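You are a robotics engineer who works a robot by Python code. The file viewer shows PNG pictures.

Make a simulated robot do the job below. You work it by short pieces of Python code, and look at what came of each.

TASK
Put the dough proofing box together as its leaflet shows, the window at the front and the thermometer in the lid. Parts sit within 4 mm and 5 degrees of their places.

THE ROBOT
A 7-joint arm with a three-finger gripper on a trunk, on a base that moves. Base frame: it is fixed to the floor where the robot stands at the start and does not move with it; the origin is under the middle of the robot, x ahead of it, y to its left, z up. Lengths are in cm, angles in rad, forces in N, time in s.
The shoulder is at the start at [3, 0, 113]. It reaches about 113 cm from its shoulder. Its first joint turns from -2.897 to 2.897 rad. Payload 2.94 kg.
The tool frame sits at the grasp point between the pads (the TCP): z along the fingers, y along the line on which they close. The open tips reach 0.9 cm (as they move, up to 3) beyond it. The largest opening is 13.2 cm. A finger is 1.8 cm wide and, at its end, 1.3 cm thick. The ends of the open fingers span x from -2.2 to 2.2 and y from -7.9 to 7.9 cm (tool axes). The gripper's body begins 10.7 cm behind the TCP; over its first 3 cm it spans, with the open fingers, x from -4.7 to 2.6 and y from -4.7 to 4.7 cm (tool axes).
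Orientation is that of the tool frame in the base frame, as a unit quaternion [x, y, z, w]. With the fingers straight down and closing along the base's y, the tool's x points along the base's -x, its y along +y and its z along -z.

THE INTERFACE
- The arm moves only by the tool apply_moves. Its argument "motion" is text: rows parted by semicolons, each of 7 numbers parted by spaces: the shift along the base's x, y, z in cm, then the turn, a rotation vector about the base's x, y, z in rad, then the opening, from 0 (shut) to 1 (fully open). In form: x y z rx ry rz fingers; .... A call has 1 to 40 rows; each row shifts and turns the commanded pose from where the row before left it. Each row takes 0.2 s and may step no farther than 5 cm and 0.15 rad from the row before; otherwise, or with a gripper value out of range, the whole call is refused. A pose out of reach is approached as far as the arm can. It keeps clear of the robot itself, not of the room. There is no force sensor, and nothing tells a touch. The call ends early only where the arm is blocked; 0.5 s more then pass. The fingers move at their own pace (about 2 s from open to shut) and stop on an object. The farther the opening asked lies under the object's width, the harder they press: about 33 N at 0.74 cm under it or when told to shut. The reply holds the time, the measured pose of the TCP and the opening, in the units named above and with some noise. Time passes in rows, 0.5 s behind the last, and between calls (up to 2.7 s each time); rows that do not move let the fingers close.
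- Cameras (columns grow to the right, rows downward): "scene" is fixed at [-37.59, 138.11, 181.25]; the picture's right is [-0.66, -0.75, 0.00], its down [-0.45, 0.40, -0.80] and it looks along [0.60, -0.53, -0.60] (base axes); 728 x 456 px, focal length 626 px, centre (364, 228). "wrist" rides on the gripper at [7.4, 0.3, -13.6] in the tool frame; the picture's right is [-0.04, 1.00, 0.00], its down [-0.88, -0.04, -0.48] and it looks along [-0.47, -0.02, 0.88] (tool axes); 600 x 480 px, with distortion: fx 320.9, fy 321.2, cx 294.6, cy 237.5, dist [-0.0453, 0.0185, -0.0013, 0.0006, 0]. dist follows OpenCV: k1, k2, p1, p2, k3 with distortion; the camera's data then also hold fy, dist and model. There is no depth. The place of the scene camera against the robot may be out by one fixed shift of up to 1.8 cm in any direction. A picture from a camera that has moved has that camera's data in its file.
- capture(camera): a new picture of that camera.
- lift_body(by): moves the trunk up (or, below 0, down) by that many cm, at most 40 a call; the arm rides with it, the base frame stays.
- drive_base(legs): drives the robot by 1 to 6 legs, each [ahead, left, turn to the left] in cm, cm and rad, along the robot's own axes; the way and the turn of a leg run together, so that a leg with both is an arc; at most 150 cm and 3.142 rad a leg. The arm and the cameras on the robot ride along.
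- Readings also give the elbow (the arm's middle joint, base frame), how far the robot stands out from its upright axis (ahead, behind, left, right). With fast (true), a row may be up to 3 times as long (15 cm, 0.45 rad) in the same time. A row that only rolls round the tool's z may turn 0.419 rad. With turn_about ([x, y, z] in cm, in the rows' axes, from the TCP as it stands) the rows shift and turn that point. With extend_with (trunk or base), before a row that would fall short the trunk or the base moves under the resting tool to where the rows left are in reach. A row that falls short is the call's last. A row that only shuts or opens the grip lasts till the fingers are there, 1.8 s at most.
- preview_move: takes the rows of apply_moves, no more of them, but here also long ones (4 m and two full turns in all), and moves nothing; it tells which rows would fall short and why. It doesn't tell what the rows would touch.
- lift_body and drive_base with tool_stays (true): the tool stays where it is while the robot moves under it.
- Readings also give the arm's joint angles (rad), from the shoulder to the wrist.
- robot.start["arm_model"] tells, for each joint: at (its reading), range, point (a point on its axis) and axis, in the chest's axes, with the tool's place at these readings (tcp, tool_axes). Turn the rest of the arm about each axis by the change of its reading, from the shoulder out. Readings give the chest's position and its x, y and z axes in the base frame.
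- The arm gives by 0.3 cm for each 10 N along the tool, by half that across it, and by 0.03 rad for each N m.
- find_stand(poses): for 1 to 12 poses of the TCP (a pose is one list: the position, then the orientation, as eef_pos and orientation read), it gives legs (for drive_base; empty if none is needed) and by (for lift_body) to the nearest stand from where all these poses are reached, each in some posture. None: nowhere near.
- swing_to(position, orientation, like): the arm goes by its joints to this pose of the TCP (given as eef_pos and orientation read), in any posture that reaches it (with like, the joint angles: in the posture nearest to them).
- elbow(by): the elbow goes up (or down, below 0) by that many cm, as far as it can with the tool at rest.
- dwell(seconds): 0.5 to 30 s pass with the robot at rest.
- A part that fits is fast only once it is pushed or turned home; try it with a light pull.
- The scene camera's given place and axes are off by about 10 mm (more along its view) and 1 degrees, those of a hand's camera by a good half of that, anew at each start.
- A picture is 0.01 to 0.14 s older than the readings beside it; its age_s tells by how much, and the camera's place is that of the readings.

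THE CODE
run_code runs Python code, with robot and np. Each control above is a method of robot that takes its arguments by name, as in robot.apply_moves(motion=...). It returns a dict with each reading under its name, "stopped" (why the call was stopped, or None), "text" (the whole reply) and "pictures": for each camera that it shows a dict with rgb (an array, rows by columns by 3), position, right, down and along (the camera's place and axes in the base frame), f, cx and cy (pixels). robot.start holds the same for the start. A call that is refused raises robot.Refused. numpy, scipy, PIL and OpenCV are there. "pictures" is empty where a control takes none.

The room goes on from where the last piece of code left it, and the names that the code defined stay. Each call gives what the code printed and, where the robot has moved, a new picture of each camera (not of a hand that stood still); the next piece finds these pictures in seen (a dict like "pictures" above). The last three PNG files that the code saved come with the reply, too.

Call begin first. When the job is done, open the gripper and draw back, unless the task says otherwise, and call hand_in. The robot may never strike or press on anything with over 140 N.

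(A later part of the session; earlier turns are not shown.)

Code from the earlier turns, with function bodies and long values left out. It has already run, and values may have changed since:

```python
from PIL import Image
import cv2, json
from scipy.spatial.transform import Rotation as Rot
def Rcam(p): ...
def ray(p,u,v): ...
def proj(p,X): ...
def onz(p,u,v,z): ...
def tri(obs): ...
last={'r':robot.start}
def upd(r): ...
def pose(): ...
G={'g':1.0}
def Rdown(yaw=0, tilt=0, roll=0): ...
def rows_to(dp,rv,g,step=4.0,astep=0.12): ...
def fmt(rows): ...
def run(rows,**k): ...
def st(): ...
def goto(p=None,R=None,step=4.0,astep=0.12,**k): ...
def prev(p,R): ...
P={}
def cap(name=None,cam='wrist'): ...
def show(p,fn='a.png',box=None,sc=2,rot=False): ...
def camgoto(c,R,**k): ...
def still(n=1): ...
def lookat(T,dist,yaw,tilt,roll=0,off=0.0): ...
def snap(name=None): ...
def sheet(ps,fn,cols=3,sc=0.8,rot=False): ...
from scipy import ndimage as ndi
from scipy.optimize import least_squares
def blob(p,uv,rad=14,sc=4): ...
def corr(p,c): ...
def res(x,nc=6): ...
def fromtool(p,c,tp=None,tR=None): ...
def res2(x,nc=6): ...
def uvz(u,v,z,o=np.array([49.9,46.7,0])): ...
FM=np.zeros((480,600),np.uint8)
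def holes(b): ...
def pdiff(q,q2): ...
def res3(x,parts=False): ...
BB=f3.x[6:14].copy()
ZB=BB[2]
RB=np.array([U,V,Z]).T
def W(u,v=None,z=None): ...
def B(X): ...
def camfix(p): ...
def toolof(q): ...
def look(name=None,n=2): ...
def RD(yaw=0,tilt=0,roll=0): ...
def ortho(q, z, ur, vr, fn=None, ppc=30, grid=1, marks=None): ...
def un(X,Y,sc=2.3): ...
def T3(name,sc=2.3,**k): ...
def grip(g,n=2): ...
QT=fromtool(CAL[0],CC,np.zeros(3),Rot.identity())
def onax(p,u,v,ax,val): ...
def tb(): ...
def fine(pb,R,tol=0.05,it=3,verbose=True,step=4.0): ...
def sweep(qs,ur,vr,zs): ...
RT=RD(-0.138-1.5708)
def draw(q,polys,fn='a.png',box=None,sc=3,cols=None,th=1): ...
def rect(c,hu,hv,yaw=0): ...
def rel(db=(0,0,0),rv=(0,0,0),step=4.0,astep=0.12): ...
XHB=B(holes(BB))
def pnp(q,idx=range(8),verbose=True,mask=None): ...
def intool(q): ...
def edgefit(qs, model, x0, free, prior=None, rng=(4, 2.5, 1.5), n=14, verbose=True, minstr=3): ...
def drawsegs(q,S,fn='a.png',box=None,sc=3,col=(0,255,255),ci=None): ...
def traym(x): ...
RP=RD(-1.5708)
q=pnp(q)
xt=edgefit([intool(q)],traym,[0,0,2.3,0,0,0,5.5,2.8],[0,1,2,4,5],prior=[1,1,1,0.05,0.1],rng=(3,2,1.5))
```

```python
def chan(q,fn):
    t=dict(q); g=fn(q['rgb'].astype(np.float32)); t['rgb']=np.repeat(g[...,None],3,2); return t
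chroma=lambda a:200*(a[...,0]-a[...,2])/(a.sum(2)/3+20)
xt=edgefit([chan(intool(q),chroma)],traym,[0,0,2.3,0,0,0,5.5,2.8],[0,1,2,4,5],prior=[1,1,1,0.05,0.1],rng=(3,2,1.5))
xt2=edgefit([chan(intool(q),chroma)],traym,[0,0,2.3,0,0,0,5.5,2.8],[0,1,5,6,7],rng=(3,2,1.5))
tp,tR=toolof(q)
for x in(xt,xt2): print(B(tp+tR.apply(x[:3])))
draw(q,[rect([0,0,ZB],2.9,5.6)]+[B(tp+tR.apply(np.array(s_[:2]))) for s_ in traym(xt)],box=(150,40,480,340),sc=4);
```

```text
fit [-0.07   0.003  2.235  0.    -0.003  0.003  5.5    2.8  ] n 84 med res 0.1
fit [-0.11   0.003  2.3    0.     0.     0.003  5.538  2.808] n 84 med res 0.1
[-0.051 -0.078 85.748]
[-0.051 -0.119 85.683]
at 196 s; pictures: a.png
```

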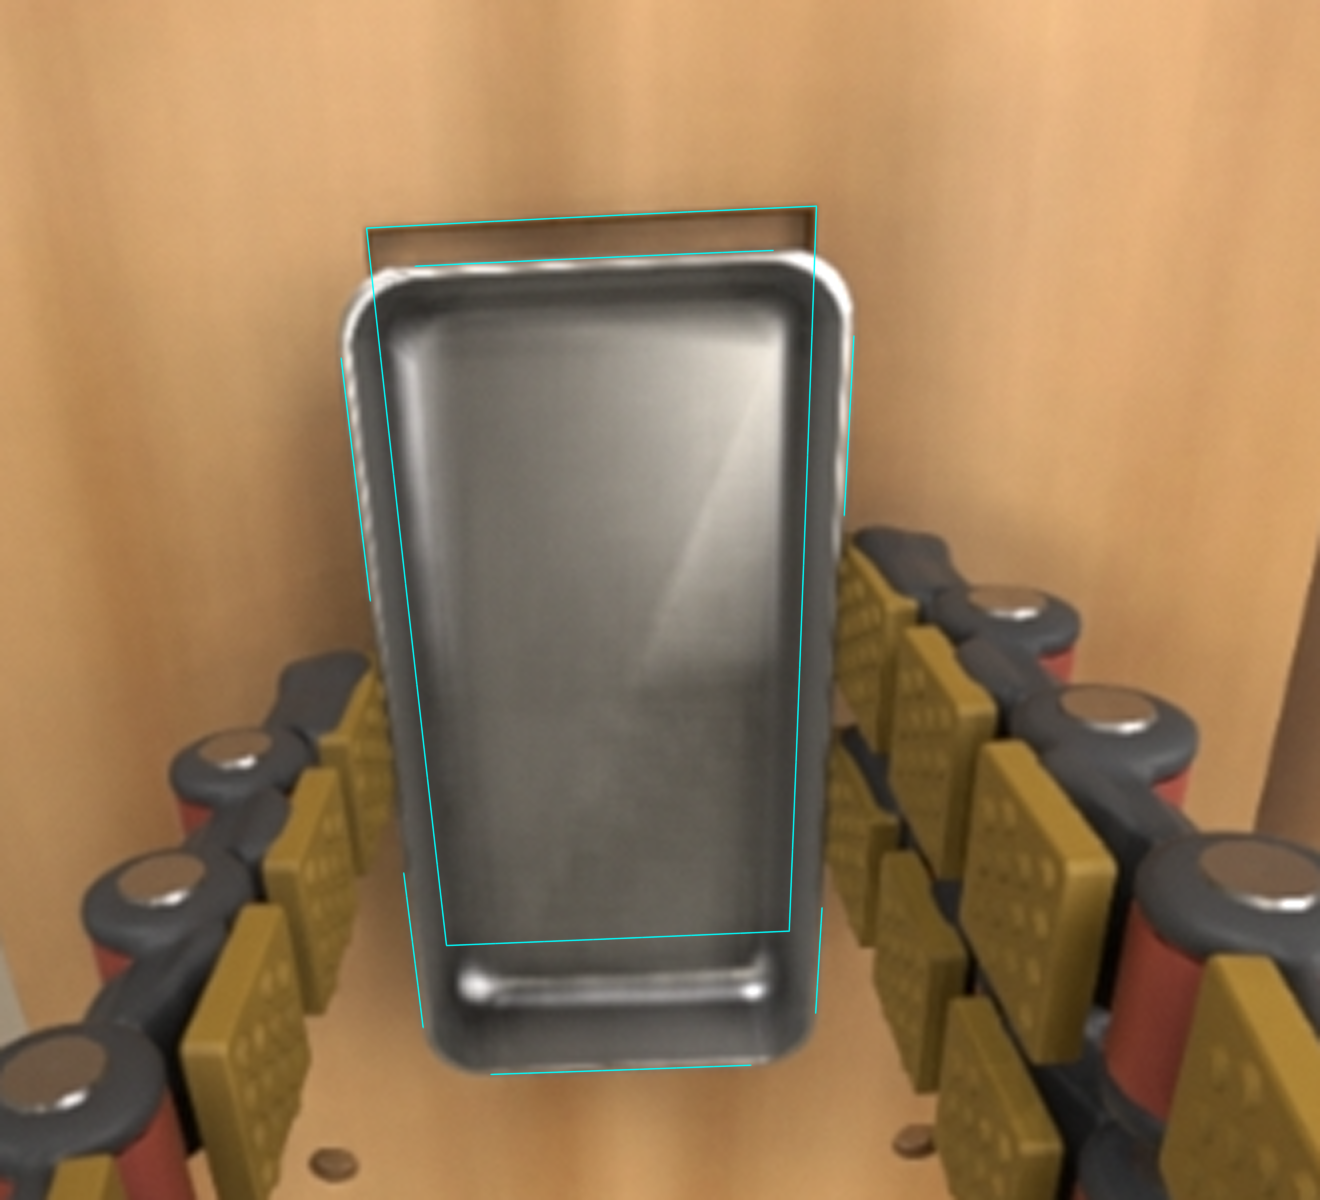

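```python
q=fine([0,0.08,86.65],RP,tol=0.04,step=0.7); P['t7']=q
tp,tR=toolof(q)
draw(q,[rect([0,0,ZB],2.9,5.6),B(tp+tR.apply(rect([-0.08,0,3.95],5.5,2.8)))],box=(150,40,480,340),sc=4,cols=[(0,255,255),(255,0,255)]);
```

```text
at [ 0.037  0.029 86.668] err [ 0.037 -0.051  0.018] rot err [ 0.    -0.006 -0.002] it 3 open 5.56
at 201 s; pictures: scene, wrist, a.png
```

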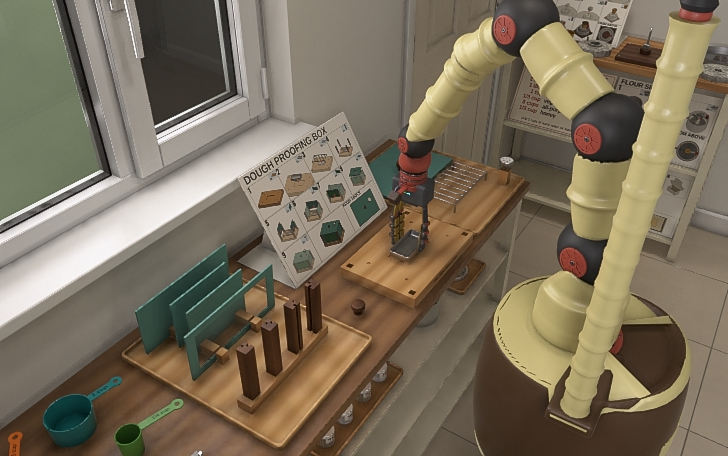

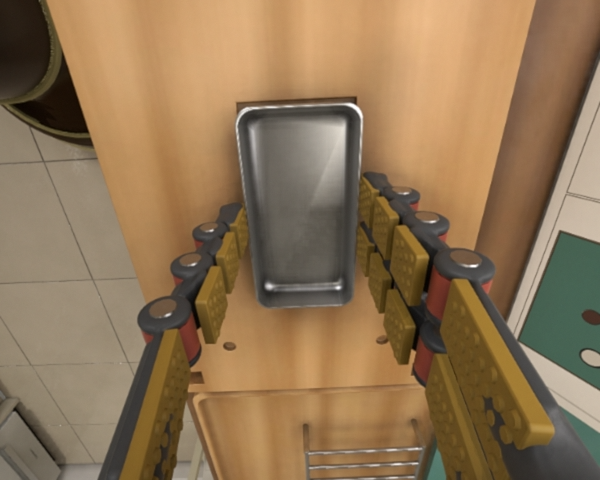

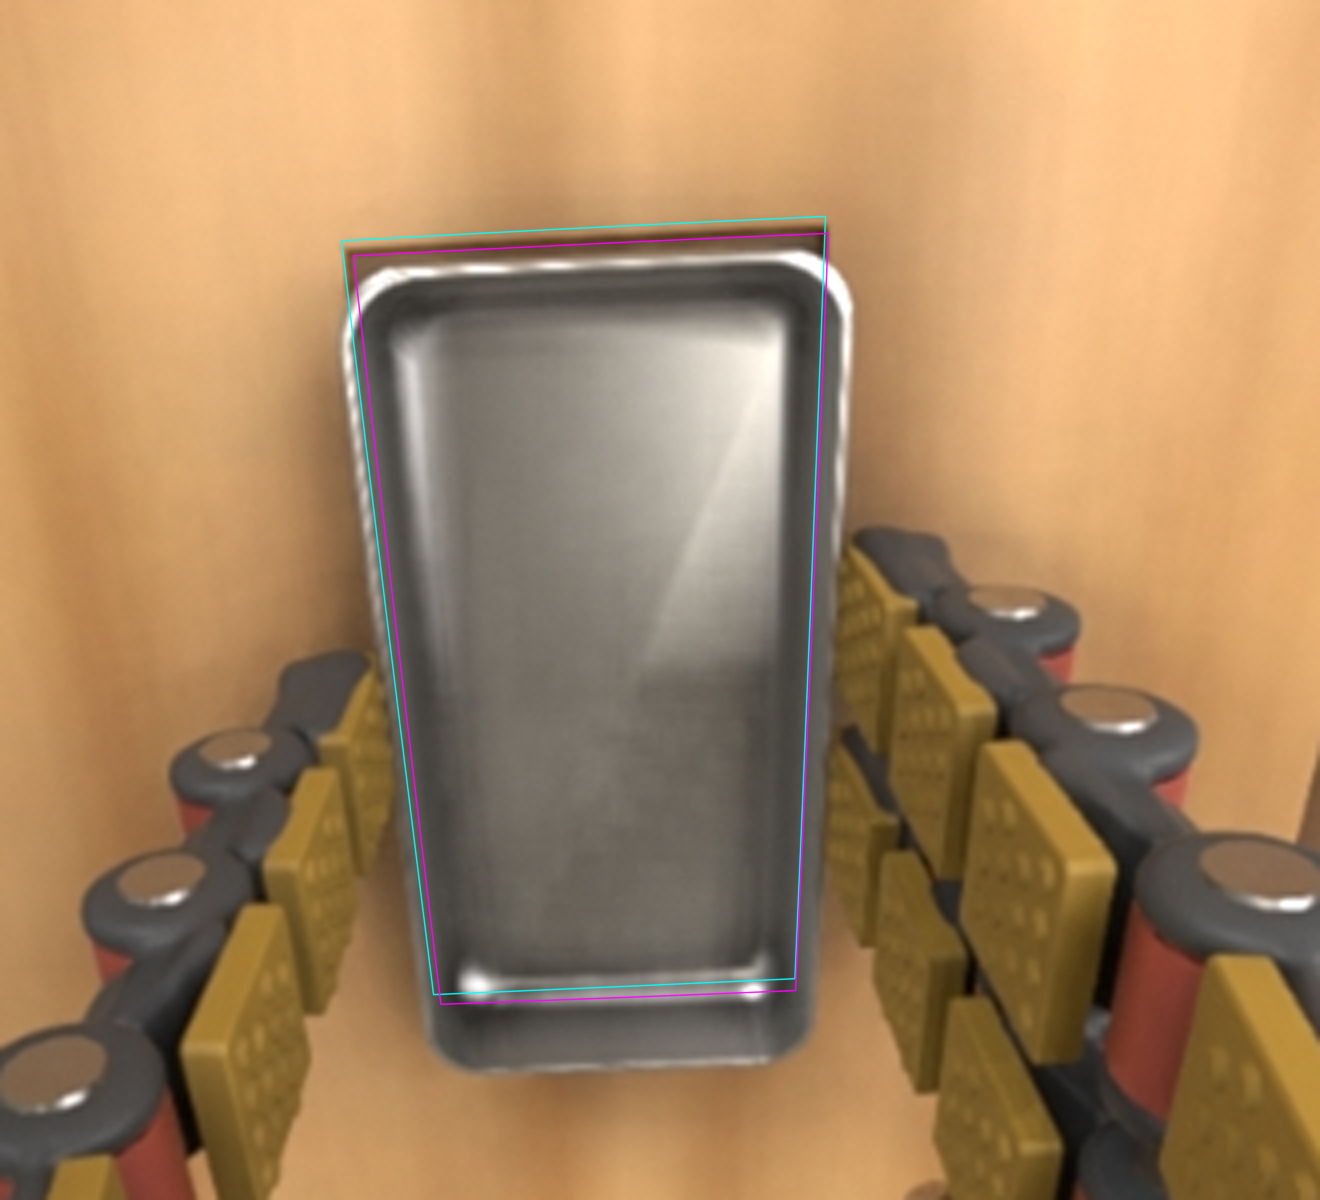

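```python
rel((0,0,-0.72),step=0.2); q=look('t8'); print(B(toolof(q)[0]))
xt=edgefit([chan(intool(q),chroma)],traym,[0,0,2.3,0,0,0,5.5,2.8],[0,1,2,4,5],prior=[1,1,1,0.05,0.1],rng=(3,2,1.5))
draw(q,[rect([0,0,ZB],2.9,5.6)],box=(150,40,480,340),sc=4);
```

```text
[-0.109  0.284 85.942]
fit [-0.057  0.005  2.207  0.    -0.002  0.002  5.5    2.8  ] n 84 med res 0.1
at 202 s; pictures: scene, wrist, a.png
```

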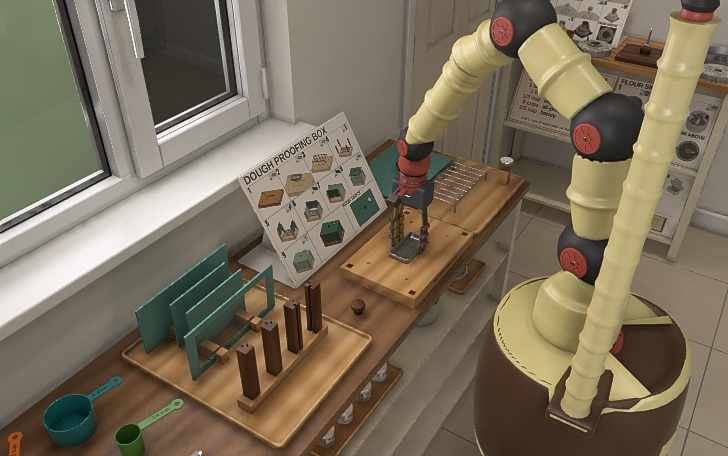

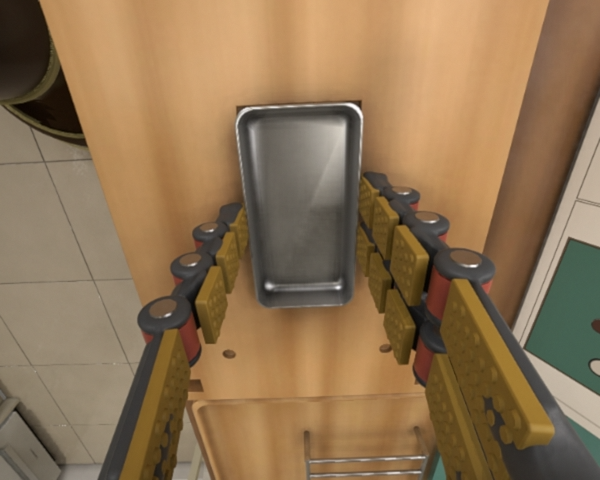

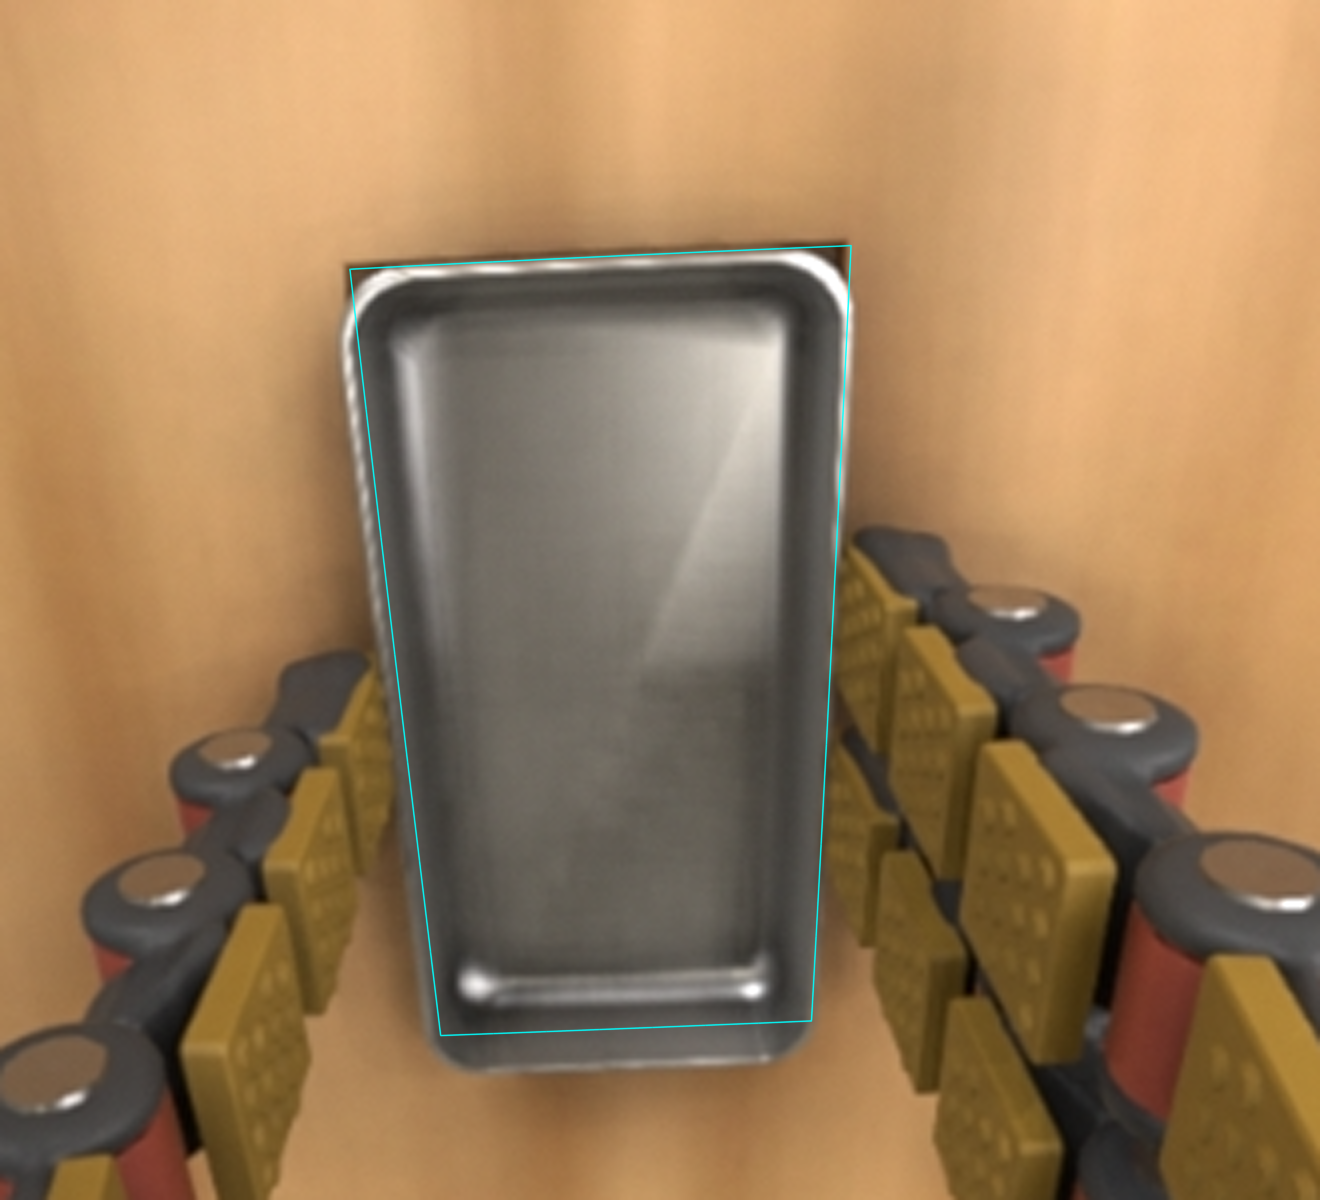

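```python
rel((0.03,-0.08,-0.05)); grip(7.0/13.2,3); rel((0,0,4),step=1.5); goto(W(0,4,96),RP); qa=pnp(look('t9'))
goto(W(-7,0,97),RD(0,-0.1)); qb=pnp(look('t10'))
def traymB(x):
    c=x[:3];R=Rot.from_rotvec(x[3:6]);a,b=2.8,5.52
    S=[((a,-4.5,0),(a,4.5,0),[0,1]),((-a,-4.5,0),(-a,4.5,0),[0]),((-1.9,b,0),(1.9,b,0),[1]),((-1.9,-b,0),(1.9,-b,0),[0,1])]
    return [(W(c+R.apply(s_[0])),W(c+R.apply(s_[1])),0,s_[2]) for s_ in S]
x=edgefit([chan(qa,chroma),chan(qb,chroma)],traymB,[0,0,83.65,0,0,0],range(6),rng=(3,2,1.5))
sheet([drawsegs(qa,traymB(x),None,(190,60,410,280),4),drawsegs(qb,traymB(x),None,(190,110,410,330),4)],'a.png',2,1)
```

```text
pnp [0, 1, 3, 4, 5, 6, 7] [-0.011 -0.004  0.029] res 0.11
pnp [0, 1, 4] [ 0.014 -0.036  0.03 ] res 0.06
fit [-0.004  0.147 83.799  0.015 -0.01   0.001] n 82 med res 0.1
at 211 s; pictures: scene, wrist, a.png
```

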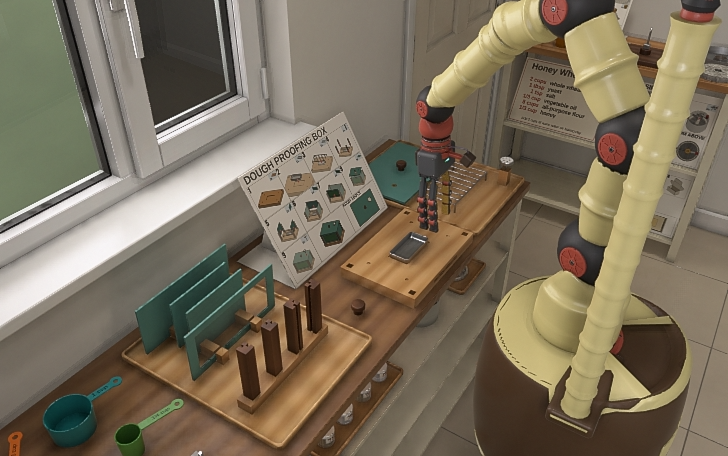

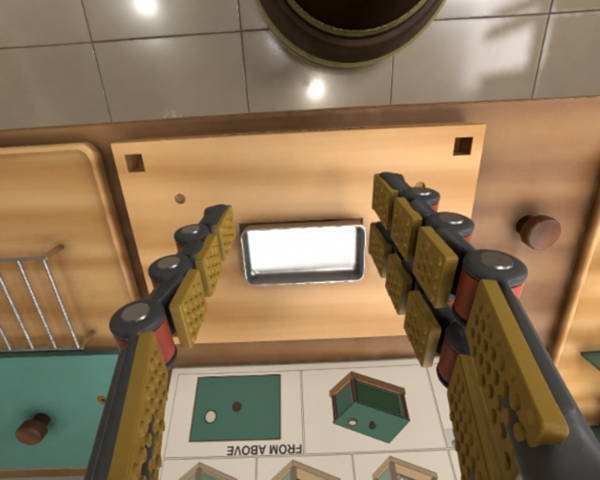

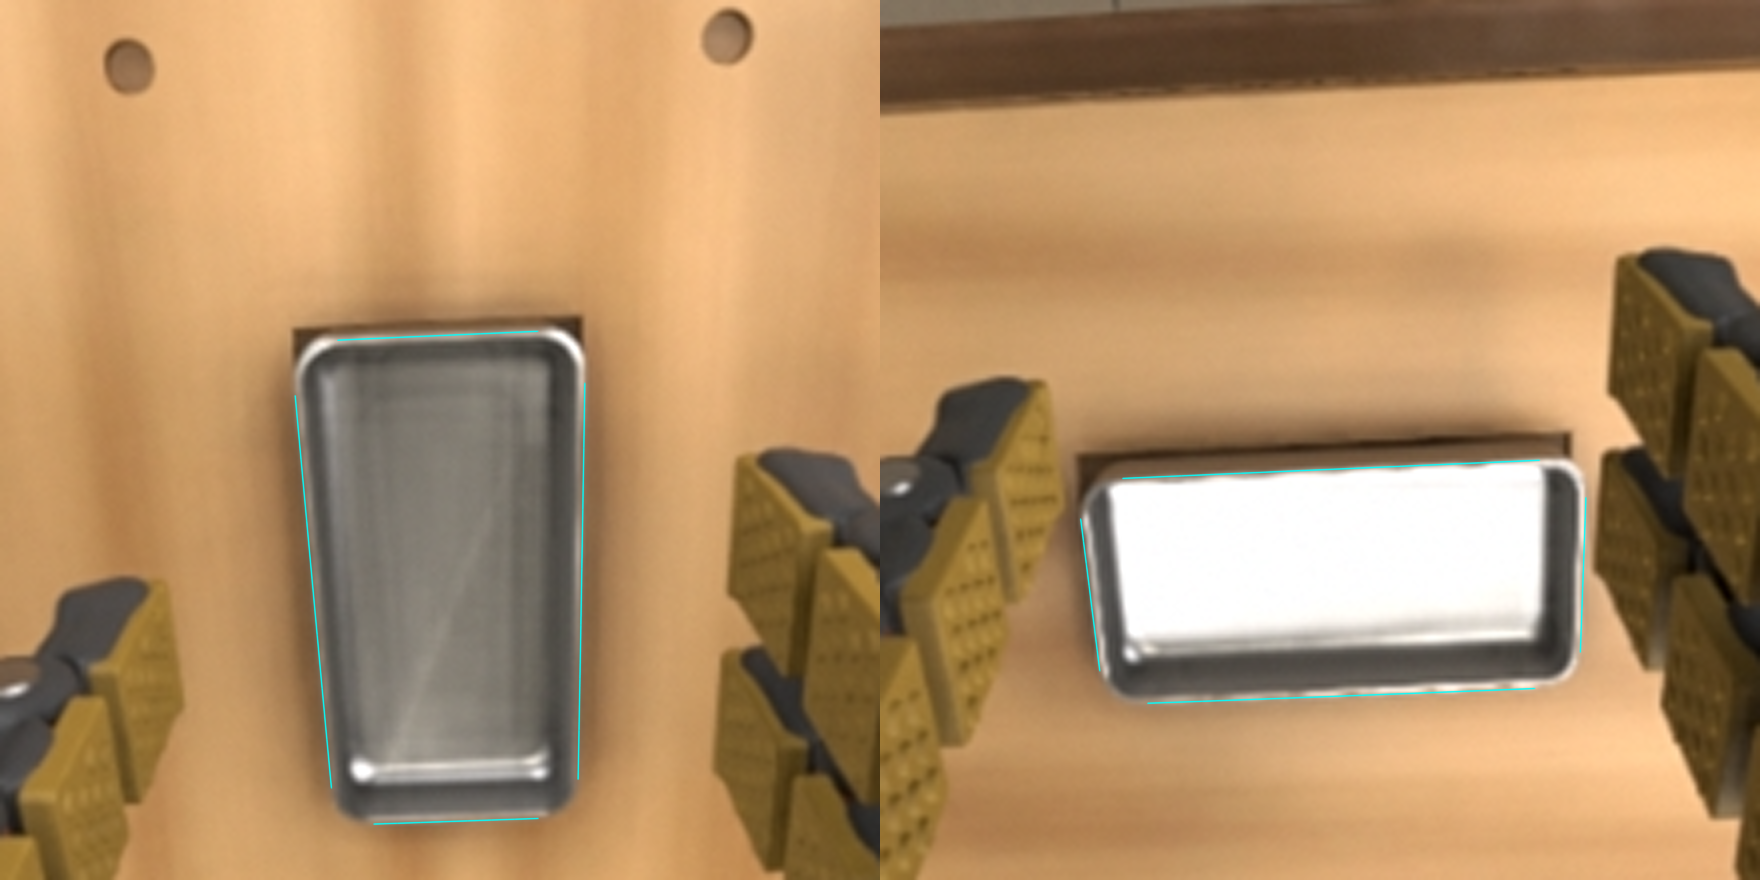

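```python
grip(1.0)
goto(W(-4,0,92),RD(0,0.45)); qc=pnp(look('t11'))
goto(W(-2,0,96),RD(0,0)); goto(W(0,-3,93),RD(1.5708,0.1)); qd=pnp(look('t12'))
def traymB(x):
    c=x[:3];R=Rot.from_rotvec(x[3:6]);a,b=2.8,5.52
    S=[((a,-4.5,0),(a,4.5,0),[0,1,2,3]),((-a,-4.5,0),(-a,4.5,0),[0,3]),((-1.9,b,0),(1.9,b,0),[1,2,3]),((-1.9,-b,0),(1.9,-b,0),[0,1,2])]
    return [(W(c+R.apply(s_[0])),W(c+R.apply(s_[1])),0,s_[2]) for s_ in S]
x=edgefit([chan(k,chroma) for k in(qa,qb,qc,qd)],traymB,[0,0.1,83.75,0,0,0],range(6),rng=(2.5,2,1.5))
x2=x.copy()
sheet([drawsegs(qc,traymB(x),None,(190,60,410,280),4),drawsegs(qd,traymB(x),None,(190,90,410,310),4)],'a.png',2,1)
```

```text
pnp [4, 5, 6, 7] [ 0.004 -0.111 -0.019] res 0.18
pnp [1, 2, 4, 5, 6, 7] [ 0.038 -0.075 -0.067] res 0.25
fit [ 0.003  0.173 83.777  0.003 -0.007 -0.001] n 166 med res 0.2
at 219 s; pictures: scene, wrist, a.png
```

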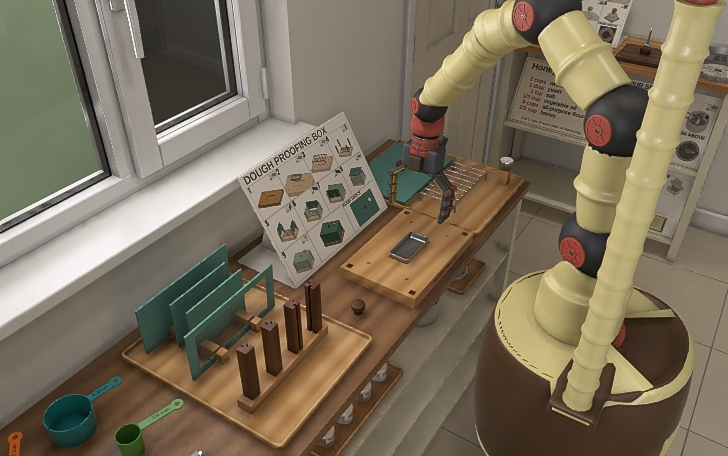

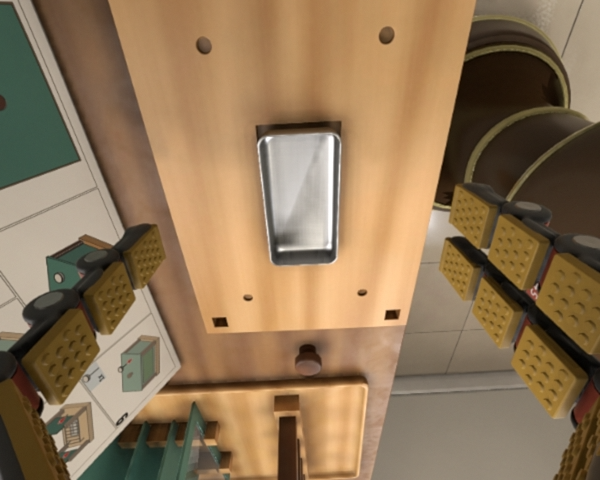

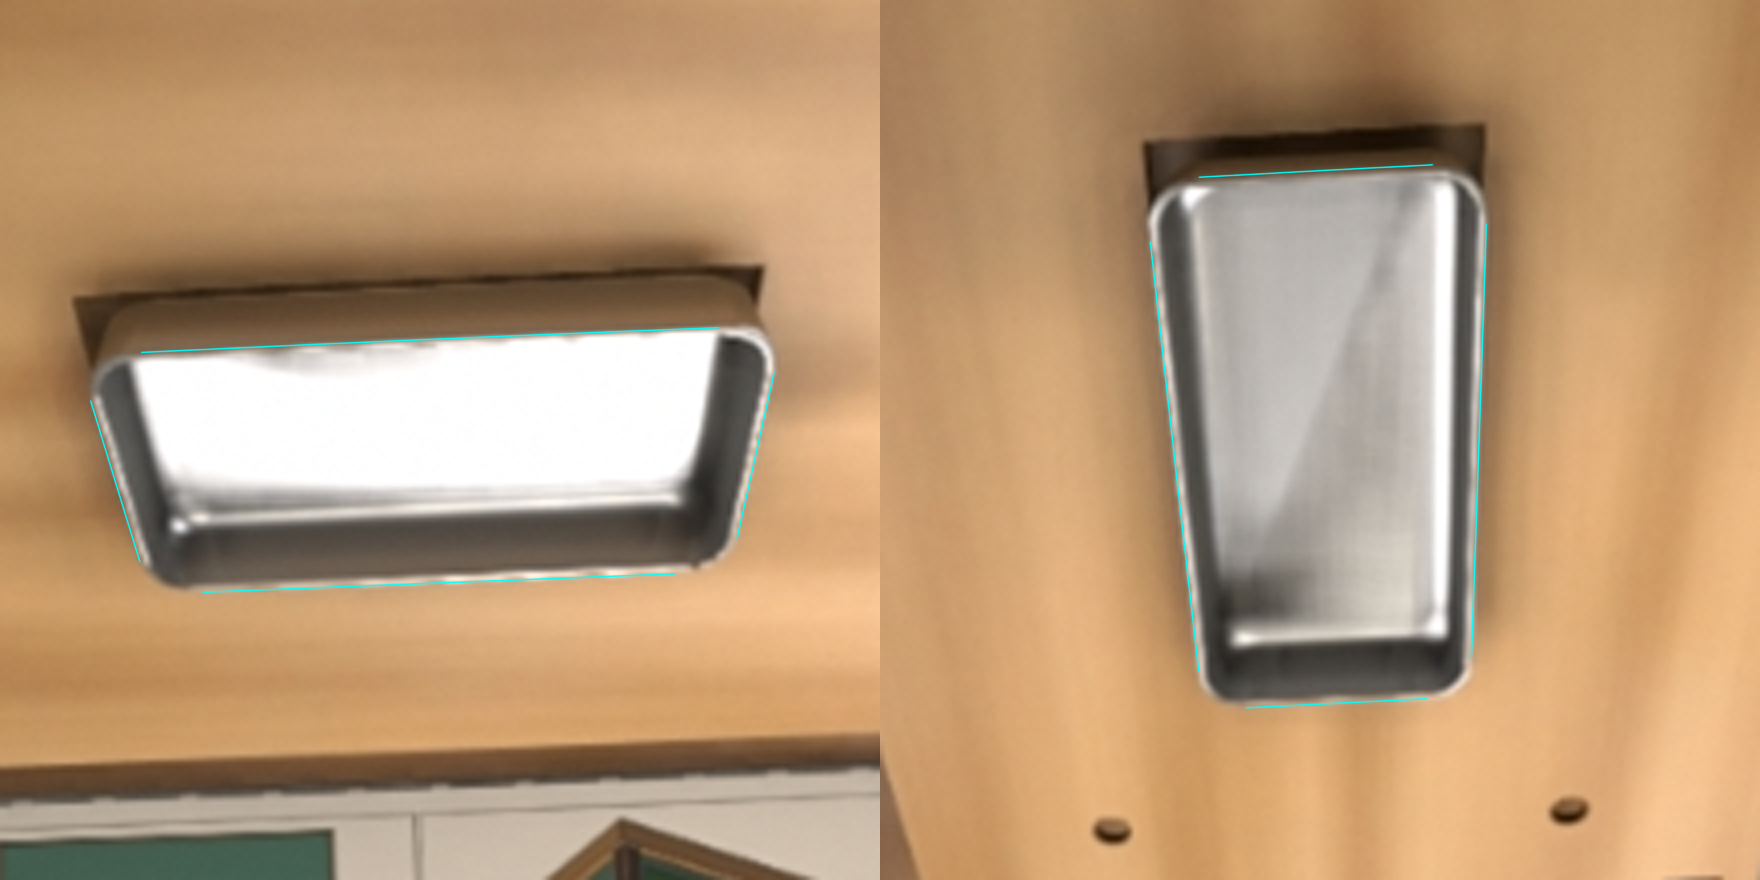

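```python
grip(0.05); q=fine([0,0.6,86],RD(1.5708),it=1)
for i in range(7):
    rel((0,0,-0.25)); q=look(); print(round(86-0.25*(i+1),2),B(toolof(q)[0]))
rel((0,0,4),step=1.5); grip(1.0)
goto(W(-4,0,92),RD(0,0.45)); qc2=pnp(look('t13'))
x=edgefit([chan(k,chroma) for k in(qa,qb,qc2,qd)][2:3],lambda x:[s_[:3] for s_ in traymB(x)],[0,0.1,83.75,0,0,0],[1,2,3],rng=(2.5,2,1.5))
x=edgefit([chan(qc,chroma)],lambda x:[s_[:3] for s_ in traymB(x)],[0,0.1,83.75,0,0,0],[1,2,3],rng=(2.5,2,1.5))
```

```text
at [-0.018  0.622 86.053] err [-0.018  0.022  0.053] rot err [-0.002  0.005  0.003] it 1 open 0.72
85.75 [-0.023  0.733 85.636]
85.5 [ 0.019  0.834 85.495]
85.25 [ 0.014  0.806 85.217]
85.0 [ 0.022  0.802 85.123]
84.75 [ 0.031  0.795 85.114]
84.5 [ 0.049  0.798 85.113]
84.25 [ 0.069  0.797 85.122]
pnp [4, 5, 6, 7] [-0.017 -0.048  0.04 ] res 0.11
fit [ 0.     0.161 83.819 -0.     0.     0.   ] n 56 med res 0.3
fit [ 0.     0.19  83.769 -0.002  0.     0.   ] n 56 med res 0.19
at 239 s; pictures: scene, wrist
```

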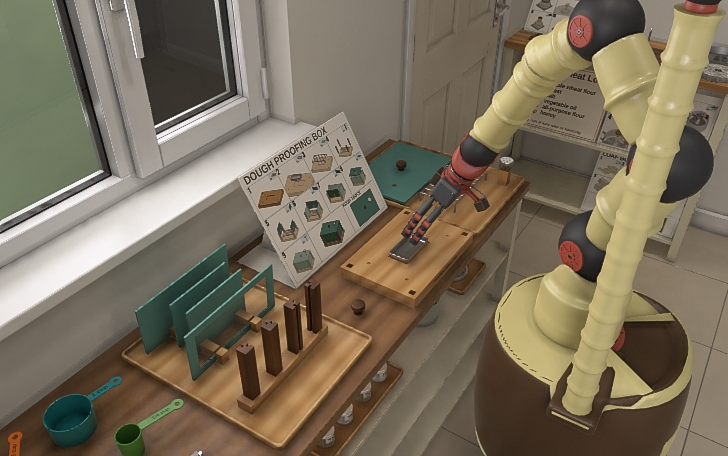

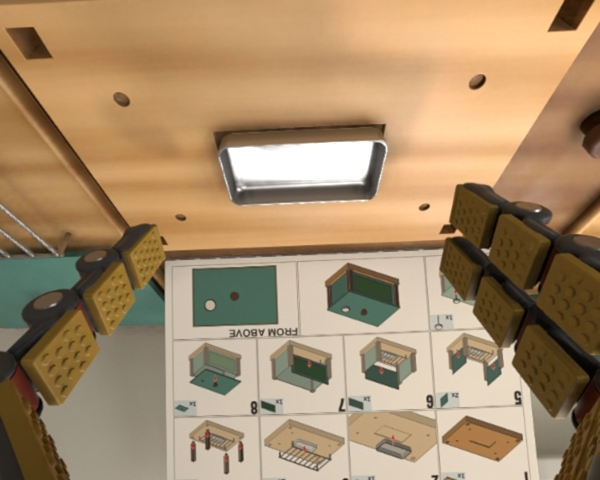

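```python
goto(W(-2,0,96),RD(0,0)); goto(W(3,-30,96),RP); q=look('k1'); q=fine([5.27,-35.65,88],RP,it=1); P['k2']=q
def linefit(qs,model,x0,free,prior=None,rng=(5,4,3.5),n=12,verbose=True,ch=chroma):
    x=np.array(x0,float); free=list(free)
    ims=[cv2.GaussianBlur(ch(q['rgb'].astype(np.float32)),(0,0),0.7) for q in qs]
    for r in rng:
        M_=[]
        for k,sg in enumerate(model(x)):
            for ci,q in enumerate(qs):
                for t in np.linspace(0,1,n):
                    X=sg[0]+(sg[1]-sg[0])*t; dep=(X-q['position'])@q['along']
                    if dep<2: continue
                    a,b=proj(q,[X,X+(sg[1]-sg[0])*1e-3]); d=(b-a)/np.linalg.norm(b-a); nn=np.array([-d[1],d[0]])
                    rr=r+0.2*321/dep
                    if not(rr+2<a[0]<597-rr and rr+2<a[1]<477-rr): continue
                    if q.get('mask') is not None and q['mask'][int(a[1]),int(a[0])]: continue
                    ss=np.arange(-rr,rr,0.2); pr=0
                    for off in(-1.5,0,1.5):
                        pts=a+ss[:,None]*nn+off*d; pr=pr+ndi.map_coordinates(ims[ci],[pts[:,1],pts[:,0]],order=1)/3
                    bg=np.linspace(pr[:4].mean(),pr[-4:].mean(),len(pr)); dd=(bg-pr)/bg
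                    if min(bg[0],bg[-1])<70 or dd.max()<0.3: continue
                    w=np.clip((dd/dd.max()-0.3)/0.2,0,1)
                    M_.append((k,ci,t,a+(w@ss/w.sum())*nn,nn))
        ks=np.array([m[0] for m in M_]);cs=np.array([m[1] for m in M_]);ts=np.array([m[2] for m in M_]);ps=np.array([m[3] for m in M_]);ns=np.array([m[4] for m in M_])
        def rs(y):
            xx=x.copy(); xx[free]=y; S=model(xx); A=np.array([s_[0] for s_ in S]);Bq=np.array([s_[1] for s_ in S])
            X=A[ks]+(Bq[ks]-A[ks])*ts[:,None]; e=np.zeros(len(ks))
            for ci,q in enumerate(qs):
                m=cs==ci
                if m.any(): e[m]=((proj(q,X[m])-ps[m])*ns[m]).sum(1)
            return np.r_[e,[] if prior is None else (y-np.array(x0,float)[free])/np.array(prior)*0.5]
        ff=least_squares(rs,x[free],loss='soft_l1',f_scale=0.4); x[free]=ff.x
    if verbose: print('fit',x,'n',len(ks),'med res',np.median(np.abs(ff.fun[:len(ks)])).round(2))
    return x
def racklocal(a=5.5,b=10.5,dz=0):
    S=[((-4.8,v,dz),(4.8,v,dz)) for v in np.linspace(-b,b,9)]
    for s_ in(-1,1):
        for v in np.linspace(-b,b,9)[:-1]: S.append(((s_*a,v+0.7,0),(s_*a,v+b/4-0.7,0)))
    return np.array(S)
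def rackB(x):
    R=Rot.from_rotvec(x[3:6]); return [(W(x[:3]+R.apply(s_[0])),W(x[:3]+R.apply(s_[1]))) for s_ in racklocal(*x[6:9])]
qs=[dict(P[n],mask=FM) for n in('r1','r2','r3','k1','k2')]
xr=linefit(qs,rackB,[5.27,-35.65,82.2,0,0,0.005,5.5,10.5,0],[0,1,2,5,6,7,8])
drawsegs(q,rackB(xr),sc=2.4);
```

```text
at [  5.214 -35.67   88.026] err [-0.056 -0.02   0.026] rot err [ 0.001 -0.002 -0.001] it 1 open 13.22
fit [  5.297 -35.566  82.275   0.      0.      0.003   5.511  10.527  -0.064] n 1413 med res 0.16
at 249 s; pictures: scene, wrist, a.png
```

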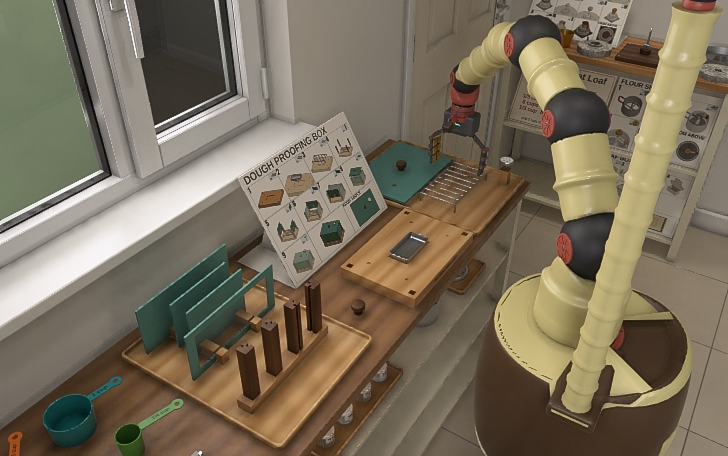

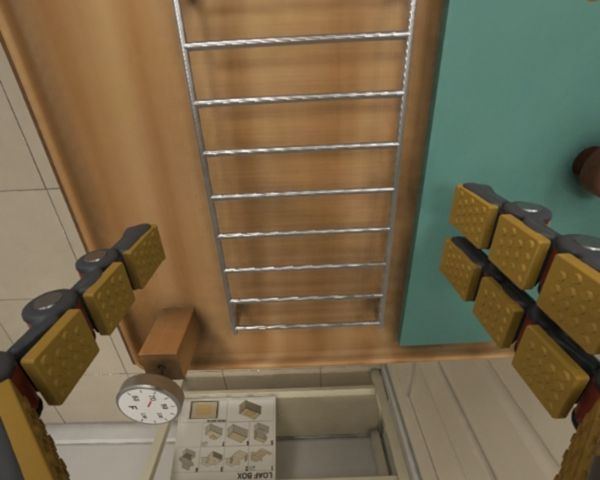

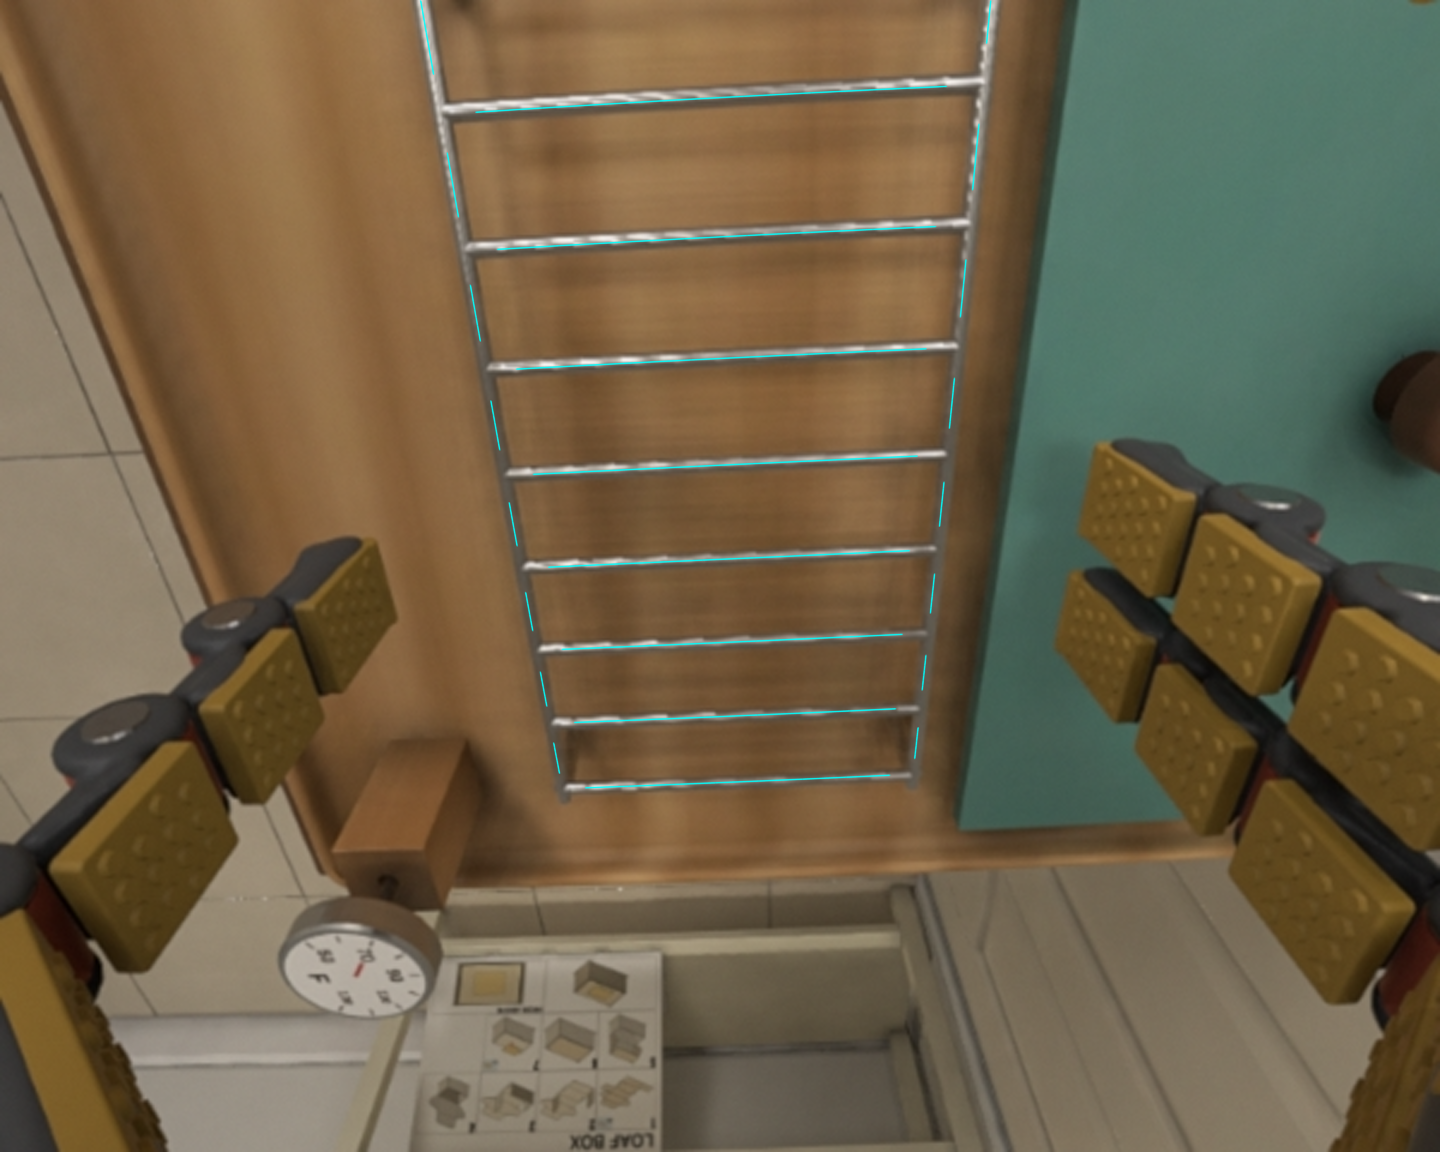

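```python
grip(12.4/13.2)
q=fine([5.3,-35.57,85],RP,it=2); q=fine([5.3,-35.57,82.9],RP,it=1,step=0.7)
print(grip(10.8/13.2,3)); q=look('k3'); print(B(toolof(q)[0]),last['r']['opening'])
def rackT(x):
    R=Rot.from_rotvec(x[3:6]); return [(x[:3]+R.apply(s_[0][[1,0,2]]),x[:3]+R.apply(s_[1][[1,0,2]])) for s_ in racklocal()]
xk=linefit([intool(q)],rackT,[0,0,0.65,0,0,0],range(6))
rel((0,0,1.5),step=0.5); q=look('k4'); print(B(toolof(q)[0]),last['r']['opening'])
xk=linefit([intool(q)],rackT,xk,range(6))
drawsegs(intool(q),rackT(xk),sc=2.4);
```

```text
at [  5.138 -35.517  84.977] err [-0.162  0.053 -0.023] rot err [-0.001  0.    -0.   ] it 2 open 12.41
at [  5.285 -35.435  82.929] err [-0.015  0.135  0.029] rot err [-0.001  0.    -0.   ] it 1 open 12.41
11.36
[  5.285 -35.449  82.956] 11.36
fit [-0.098  0.002  0.611 -0.002 -0.    -0.002] n 263 med res 0.11
[  5.109 -35.32   84.432] 11.36
fit [-0.095  0.005  0.61  -0.002 -0.001 -0.002] n 263 med res 0.13
at 260 s; pictures: scene, wrist, a.png
```

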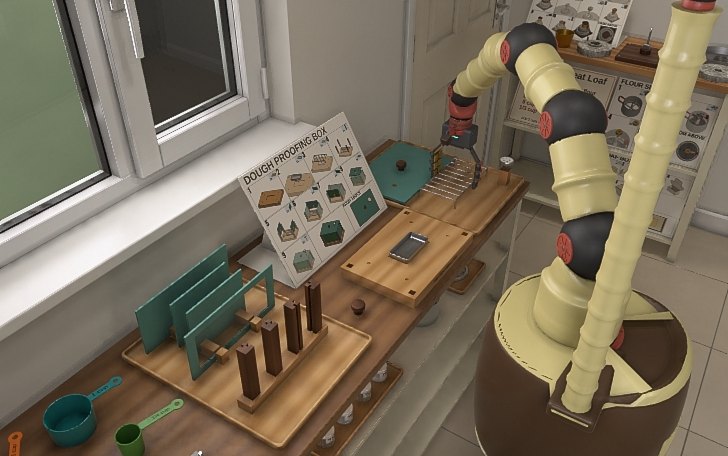

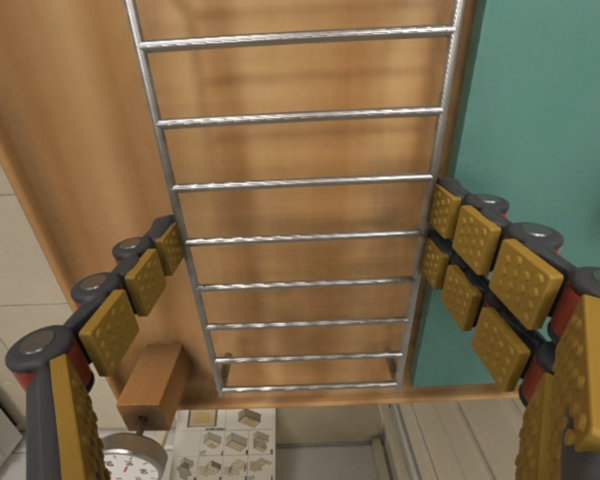

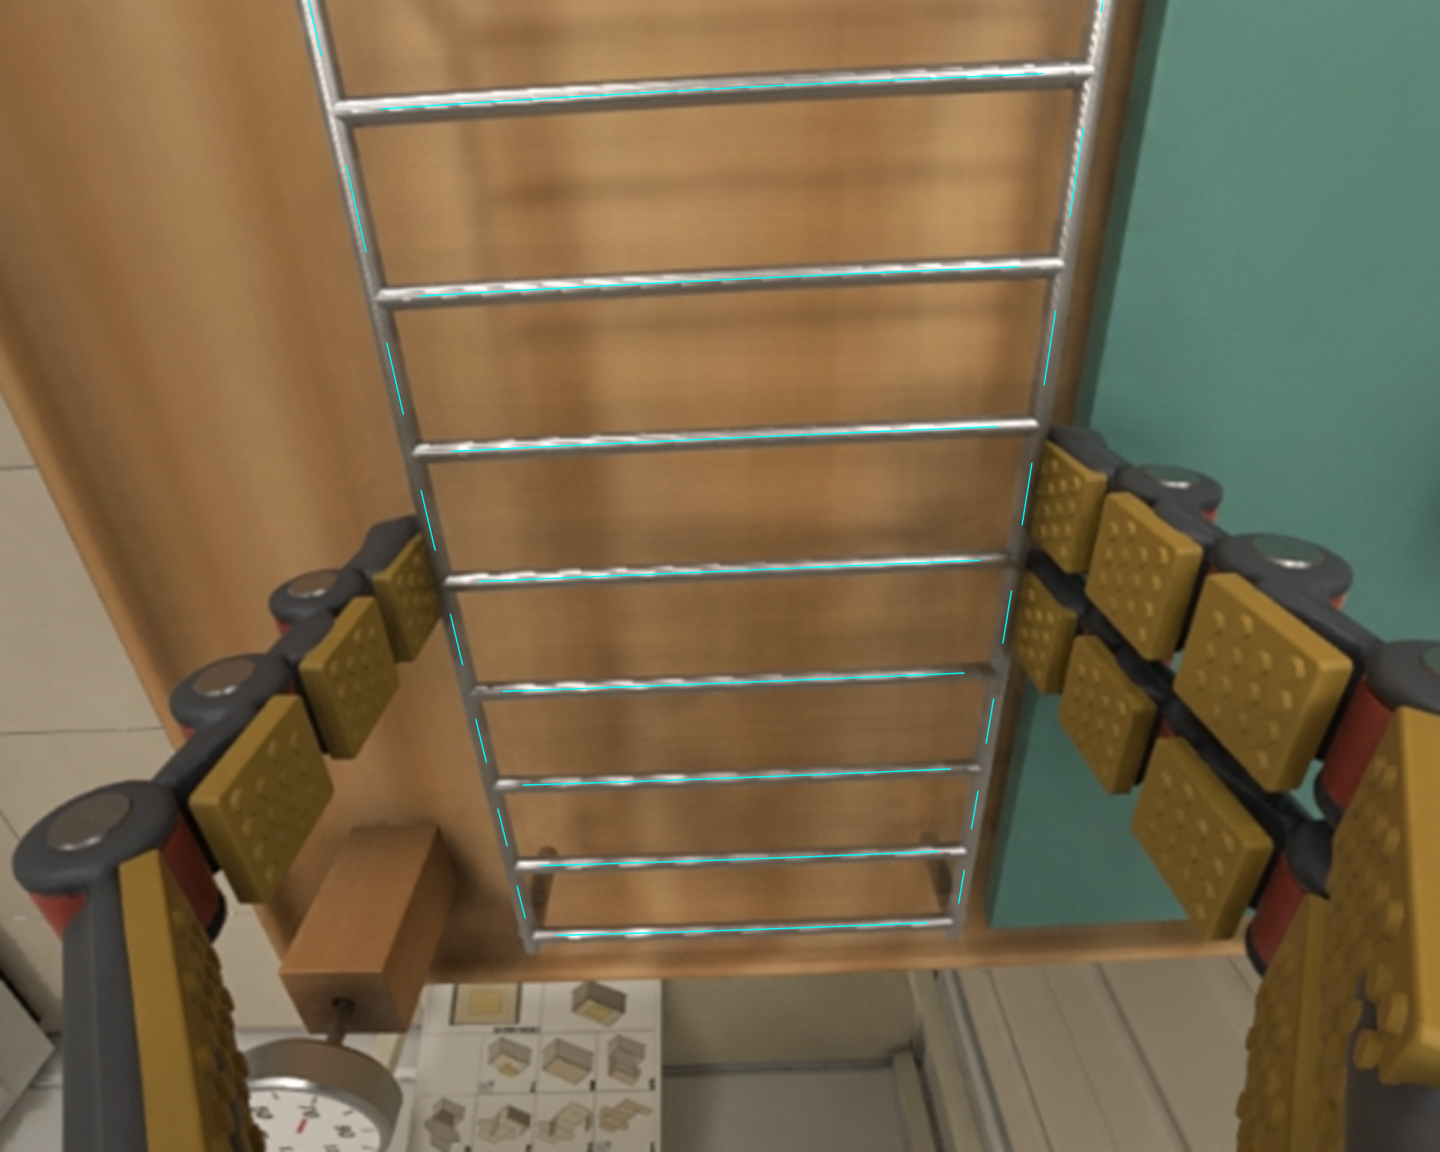

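```python
def servo(uv,R,zs,meas=None,gain=0.8,verbose=True,maxc=0.3,zg=True):
    # step down through heights zs, correcting sideways and in angle at each step
    q=look()
    if meas: q=meas(q)
    for z in zs:
        p,Rm=toolof(q); e=np.array([uv[0],uv[1],z])-B(p); er=(R*Rm.inv()).as_rotvec()
        e[:2]=np.clip(e[:2]*gain,-maxc,maxc)
        run(rows_to(RB@e,er*0.6,G['g'],step=0.5)); q=look()
        if meas: q=meas(q)
        p,Rm=toolof(q)
        if verbose: print('z',round(z,2),'err',B(p)-[uv[0],uv[1],z],'rot',(Rm*R.inv()).as_rotvec()@RB)
    return q
rel((0,0,5),step=1.5); goto(W(0,0.1,89.5),RP,step=3)
q=servo((0,0.095),RP,[88.5,87.7,87.1,86.6,86.2]); P['k5']=q
xk=linefit([intool(q)],rackT,xk,range(6))
tp,tR=toolof(q)
def circ(c,r,n=16): return np.array(c)+np.array([[r*np.cos(t),r*np.sin(t),0] for t in np.linspace(0,2*np.pi,n+1)])
legs=[B(tp+tR.apply(xk[:3]+Rot.from_rotvec(xk[3:6]).apply([[sx*10.5,sy*5.5,0],[sx*10.5,sy*5.5,2.75]]))) for sx in(-1,1) for sy in(-1,1)]
print([l[1] for l in legs])
draw(q,[circ(h,0.47) for h in XHB[4:]]+legs,box=(180,300,440,420),sc=6);
```

```text
z 88.5 err [-0.002 -0.028 -0.105] rot [-0.001 -0.005 -0.003]
z 87.7 err [ 0.032 -0.026 -0.065] rot [ 0.001 -0.002 -0.002]
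z 87.1 err [ 0.026 -0.004  0.028] rot [ 0.001 -0.002 -0.002]
z 86.6 err [ 0.07   0.002 -0.08 ] rot [-0.004  0.006 -0.003]
z 86.2 err [ 0.086  0.047 -0.044] rot [0.001 0.001 0.006]
fit [-0.1    0.009  0.612 -0.001 -0.    -0.001] n 240 med res 0.16
[array([ -5.326, -10.497,  82.786]), array([  5.674, -10.415,  82.791]), array([-5.481, 10.503, 82.796]), array([ 5.519, 10.584, 82.802])]
at 271 s; pictures: scene, wrist, a.png
```

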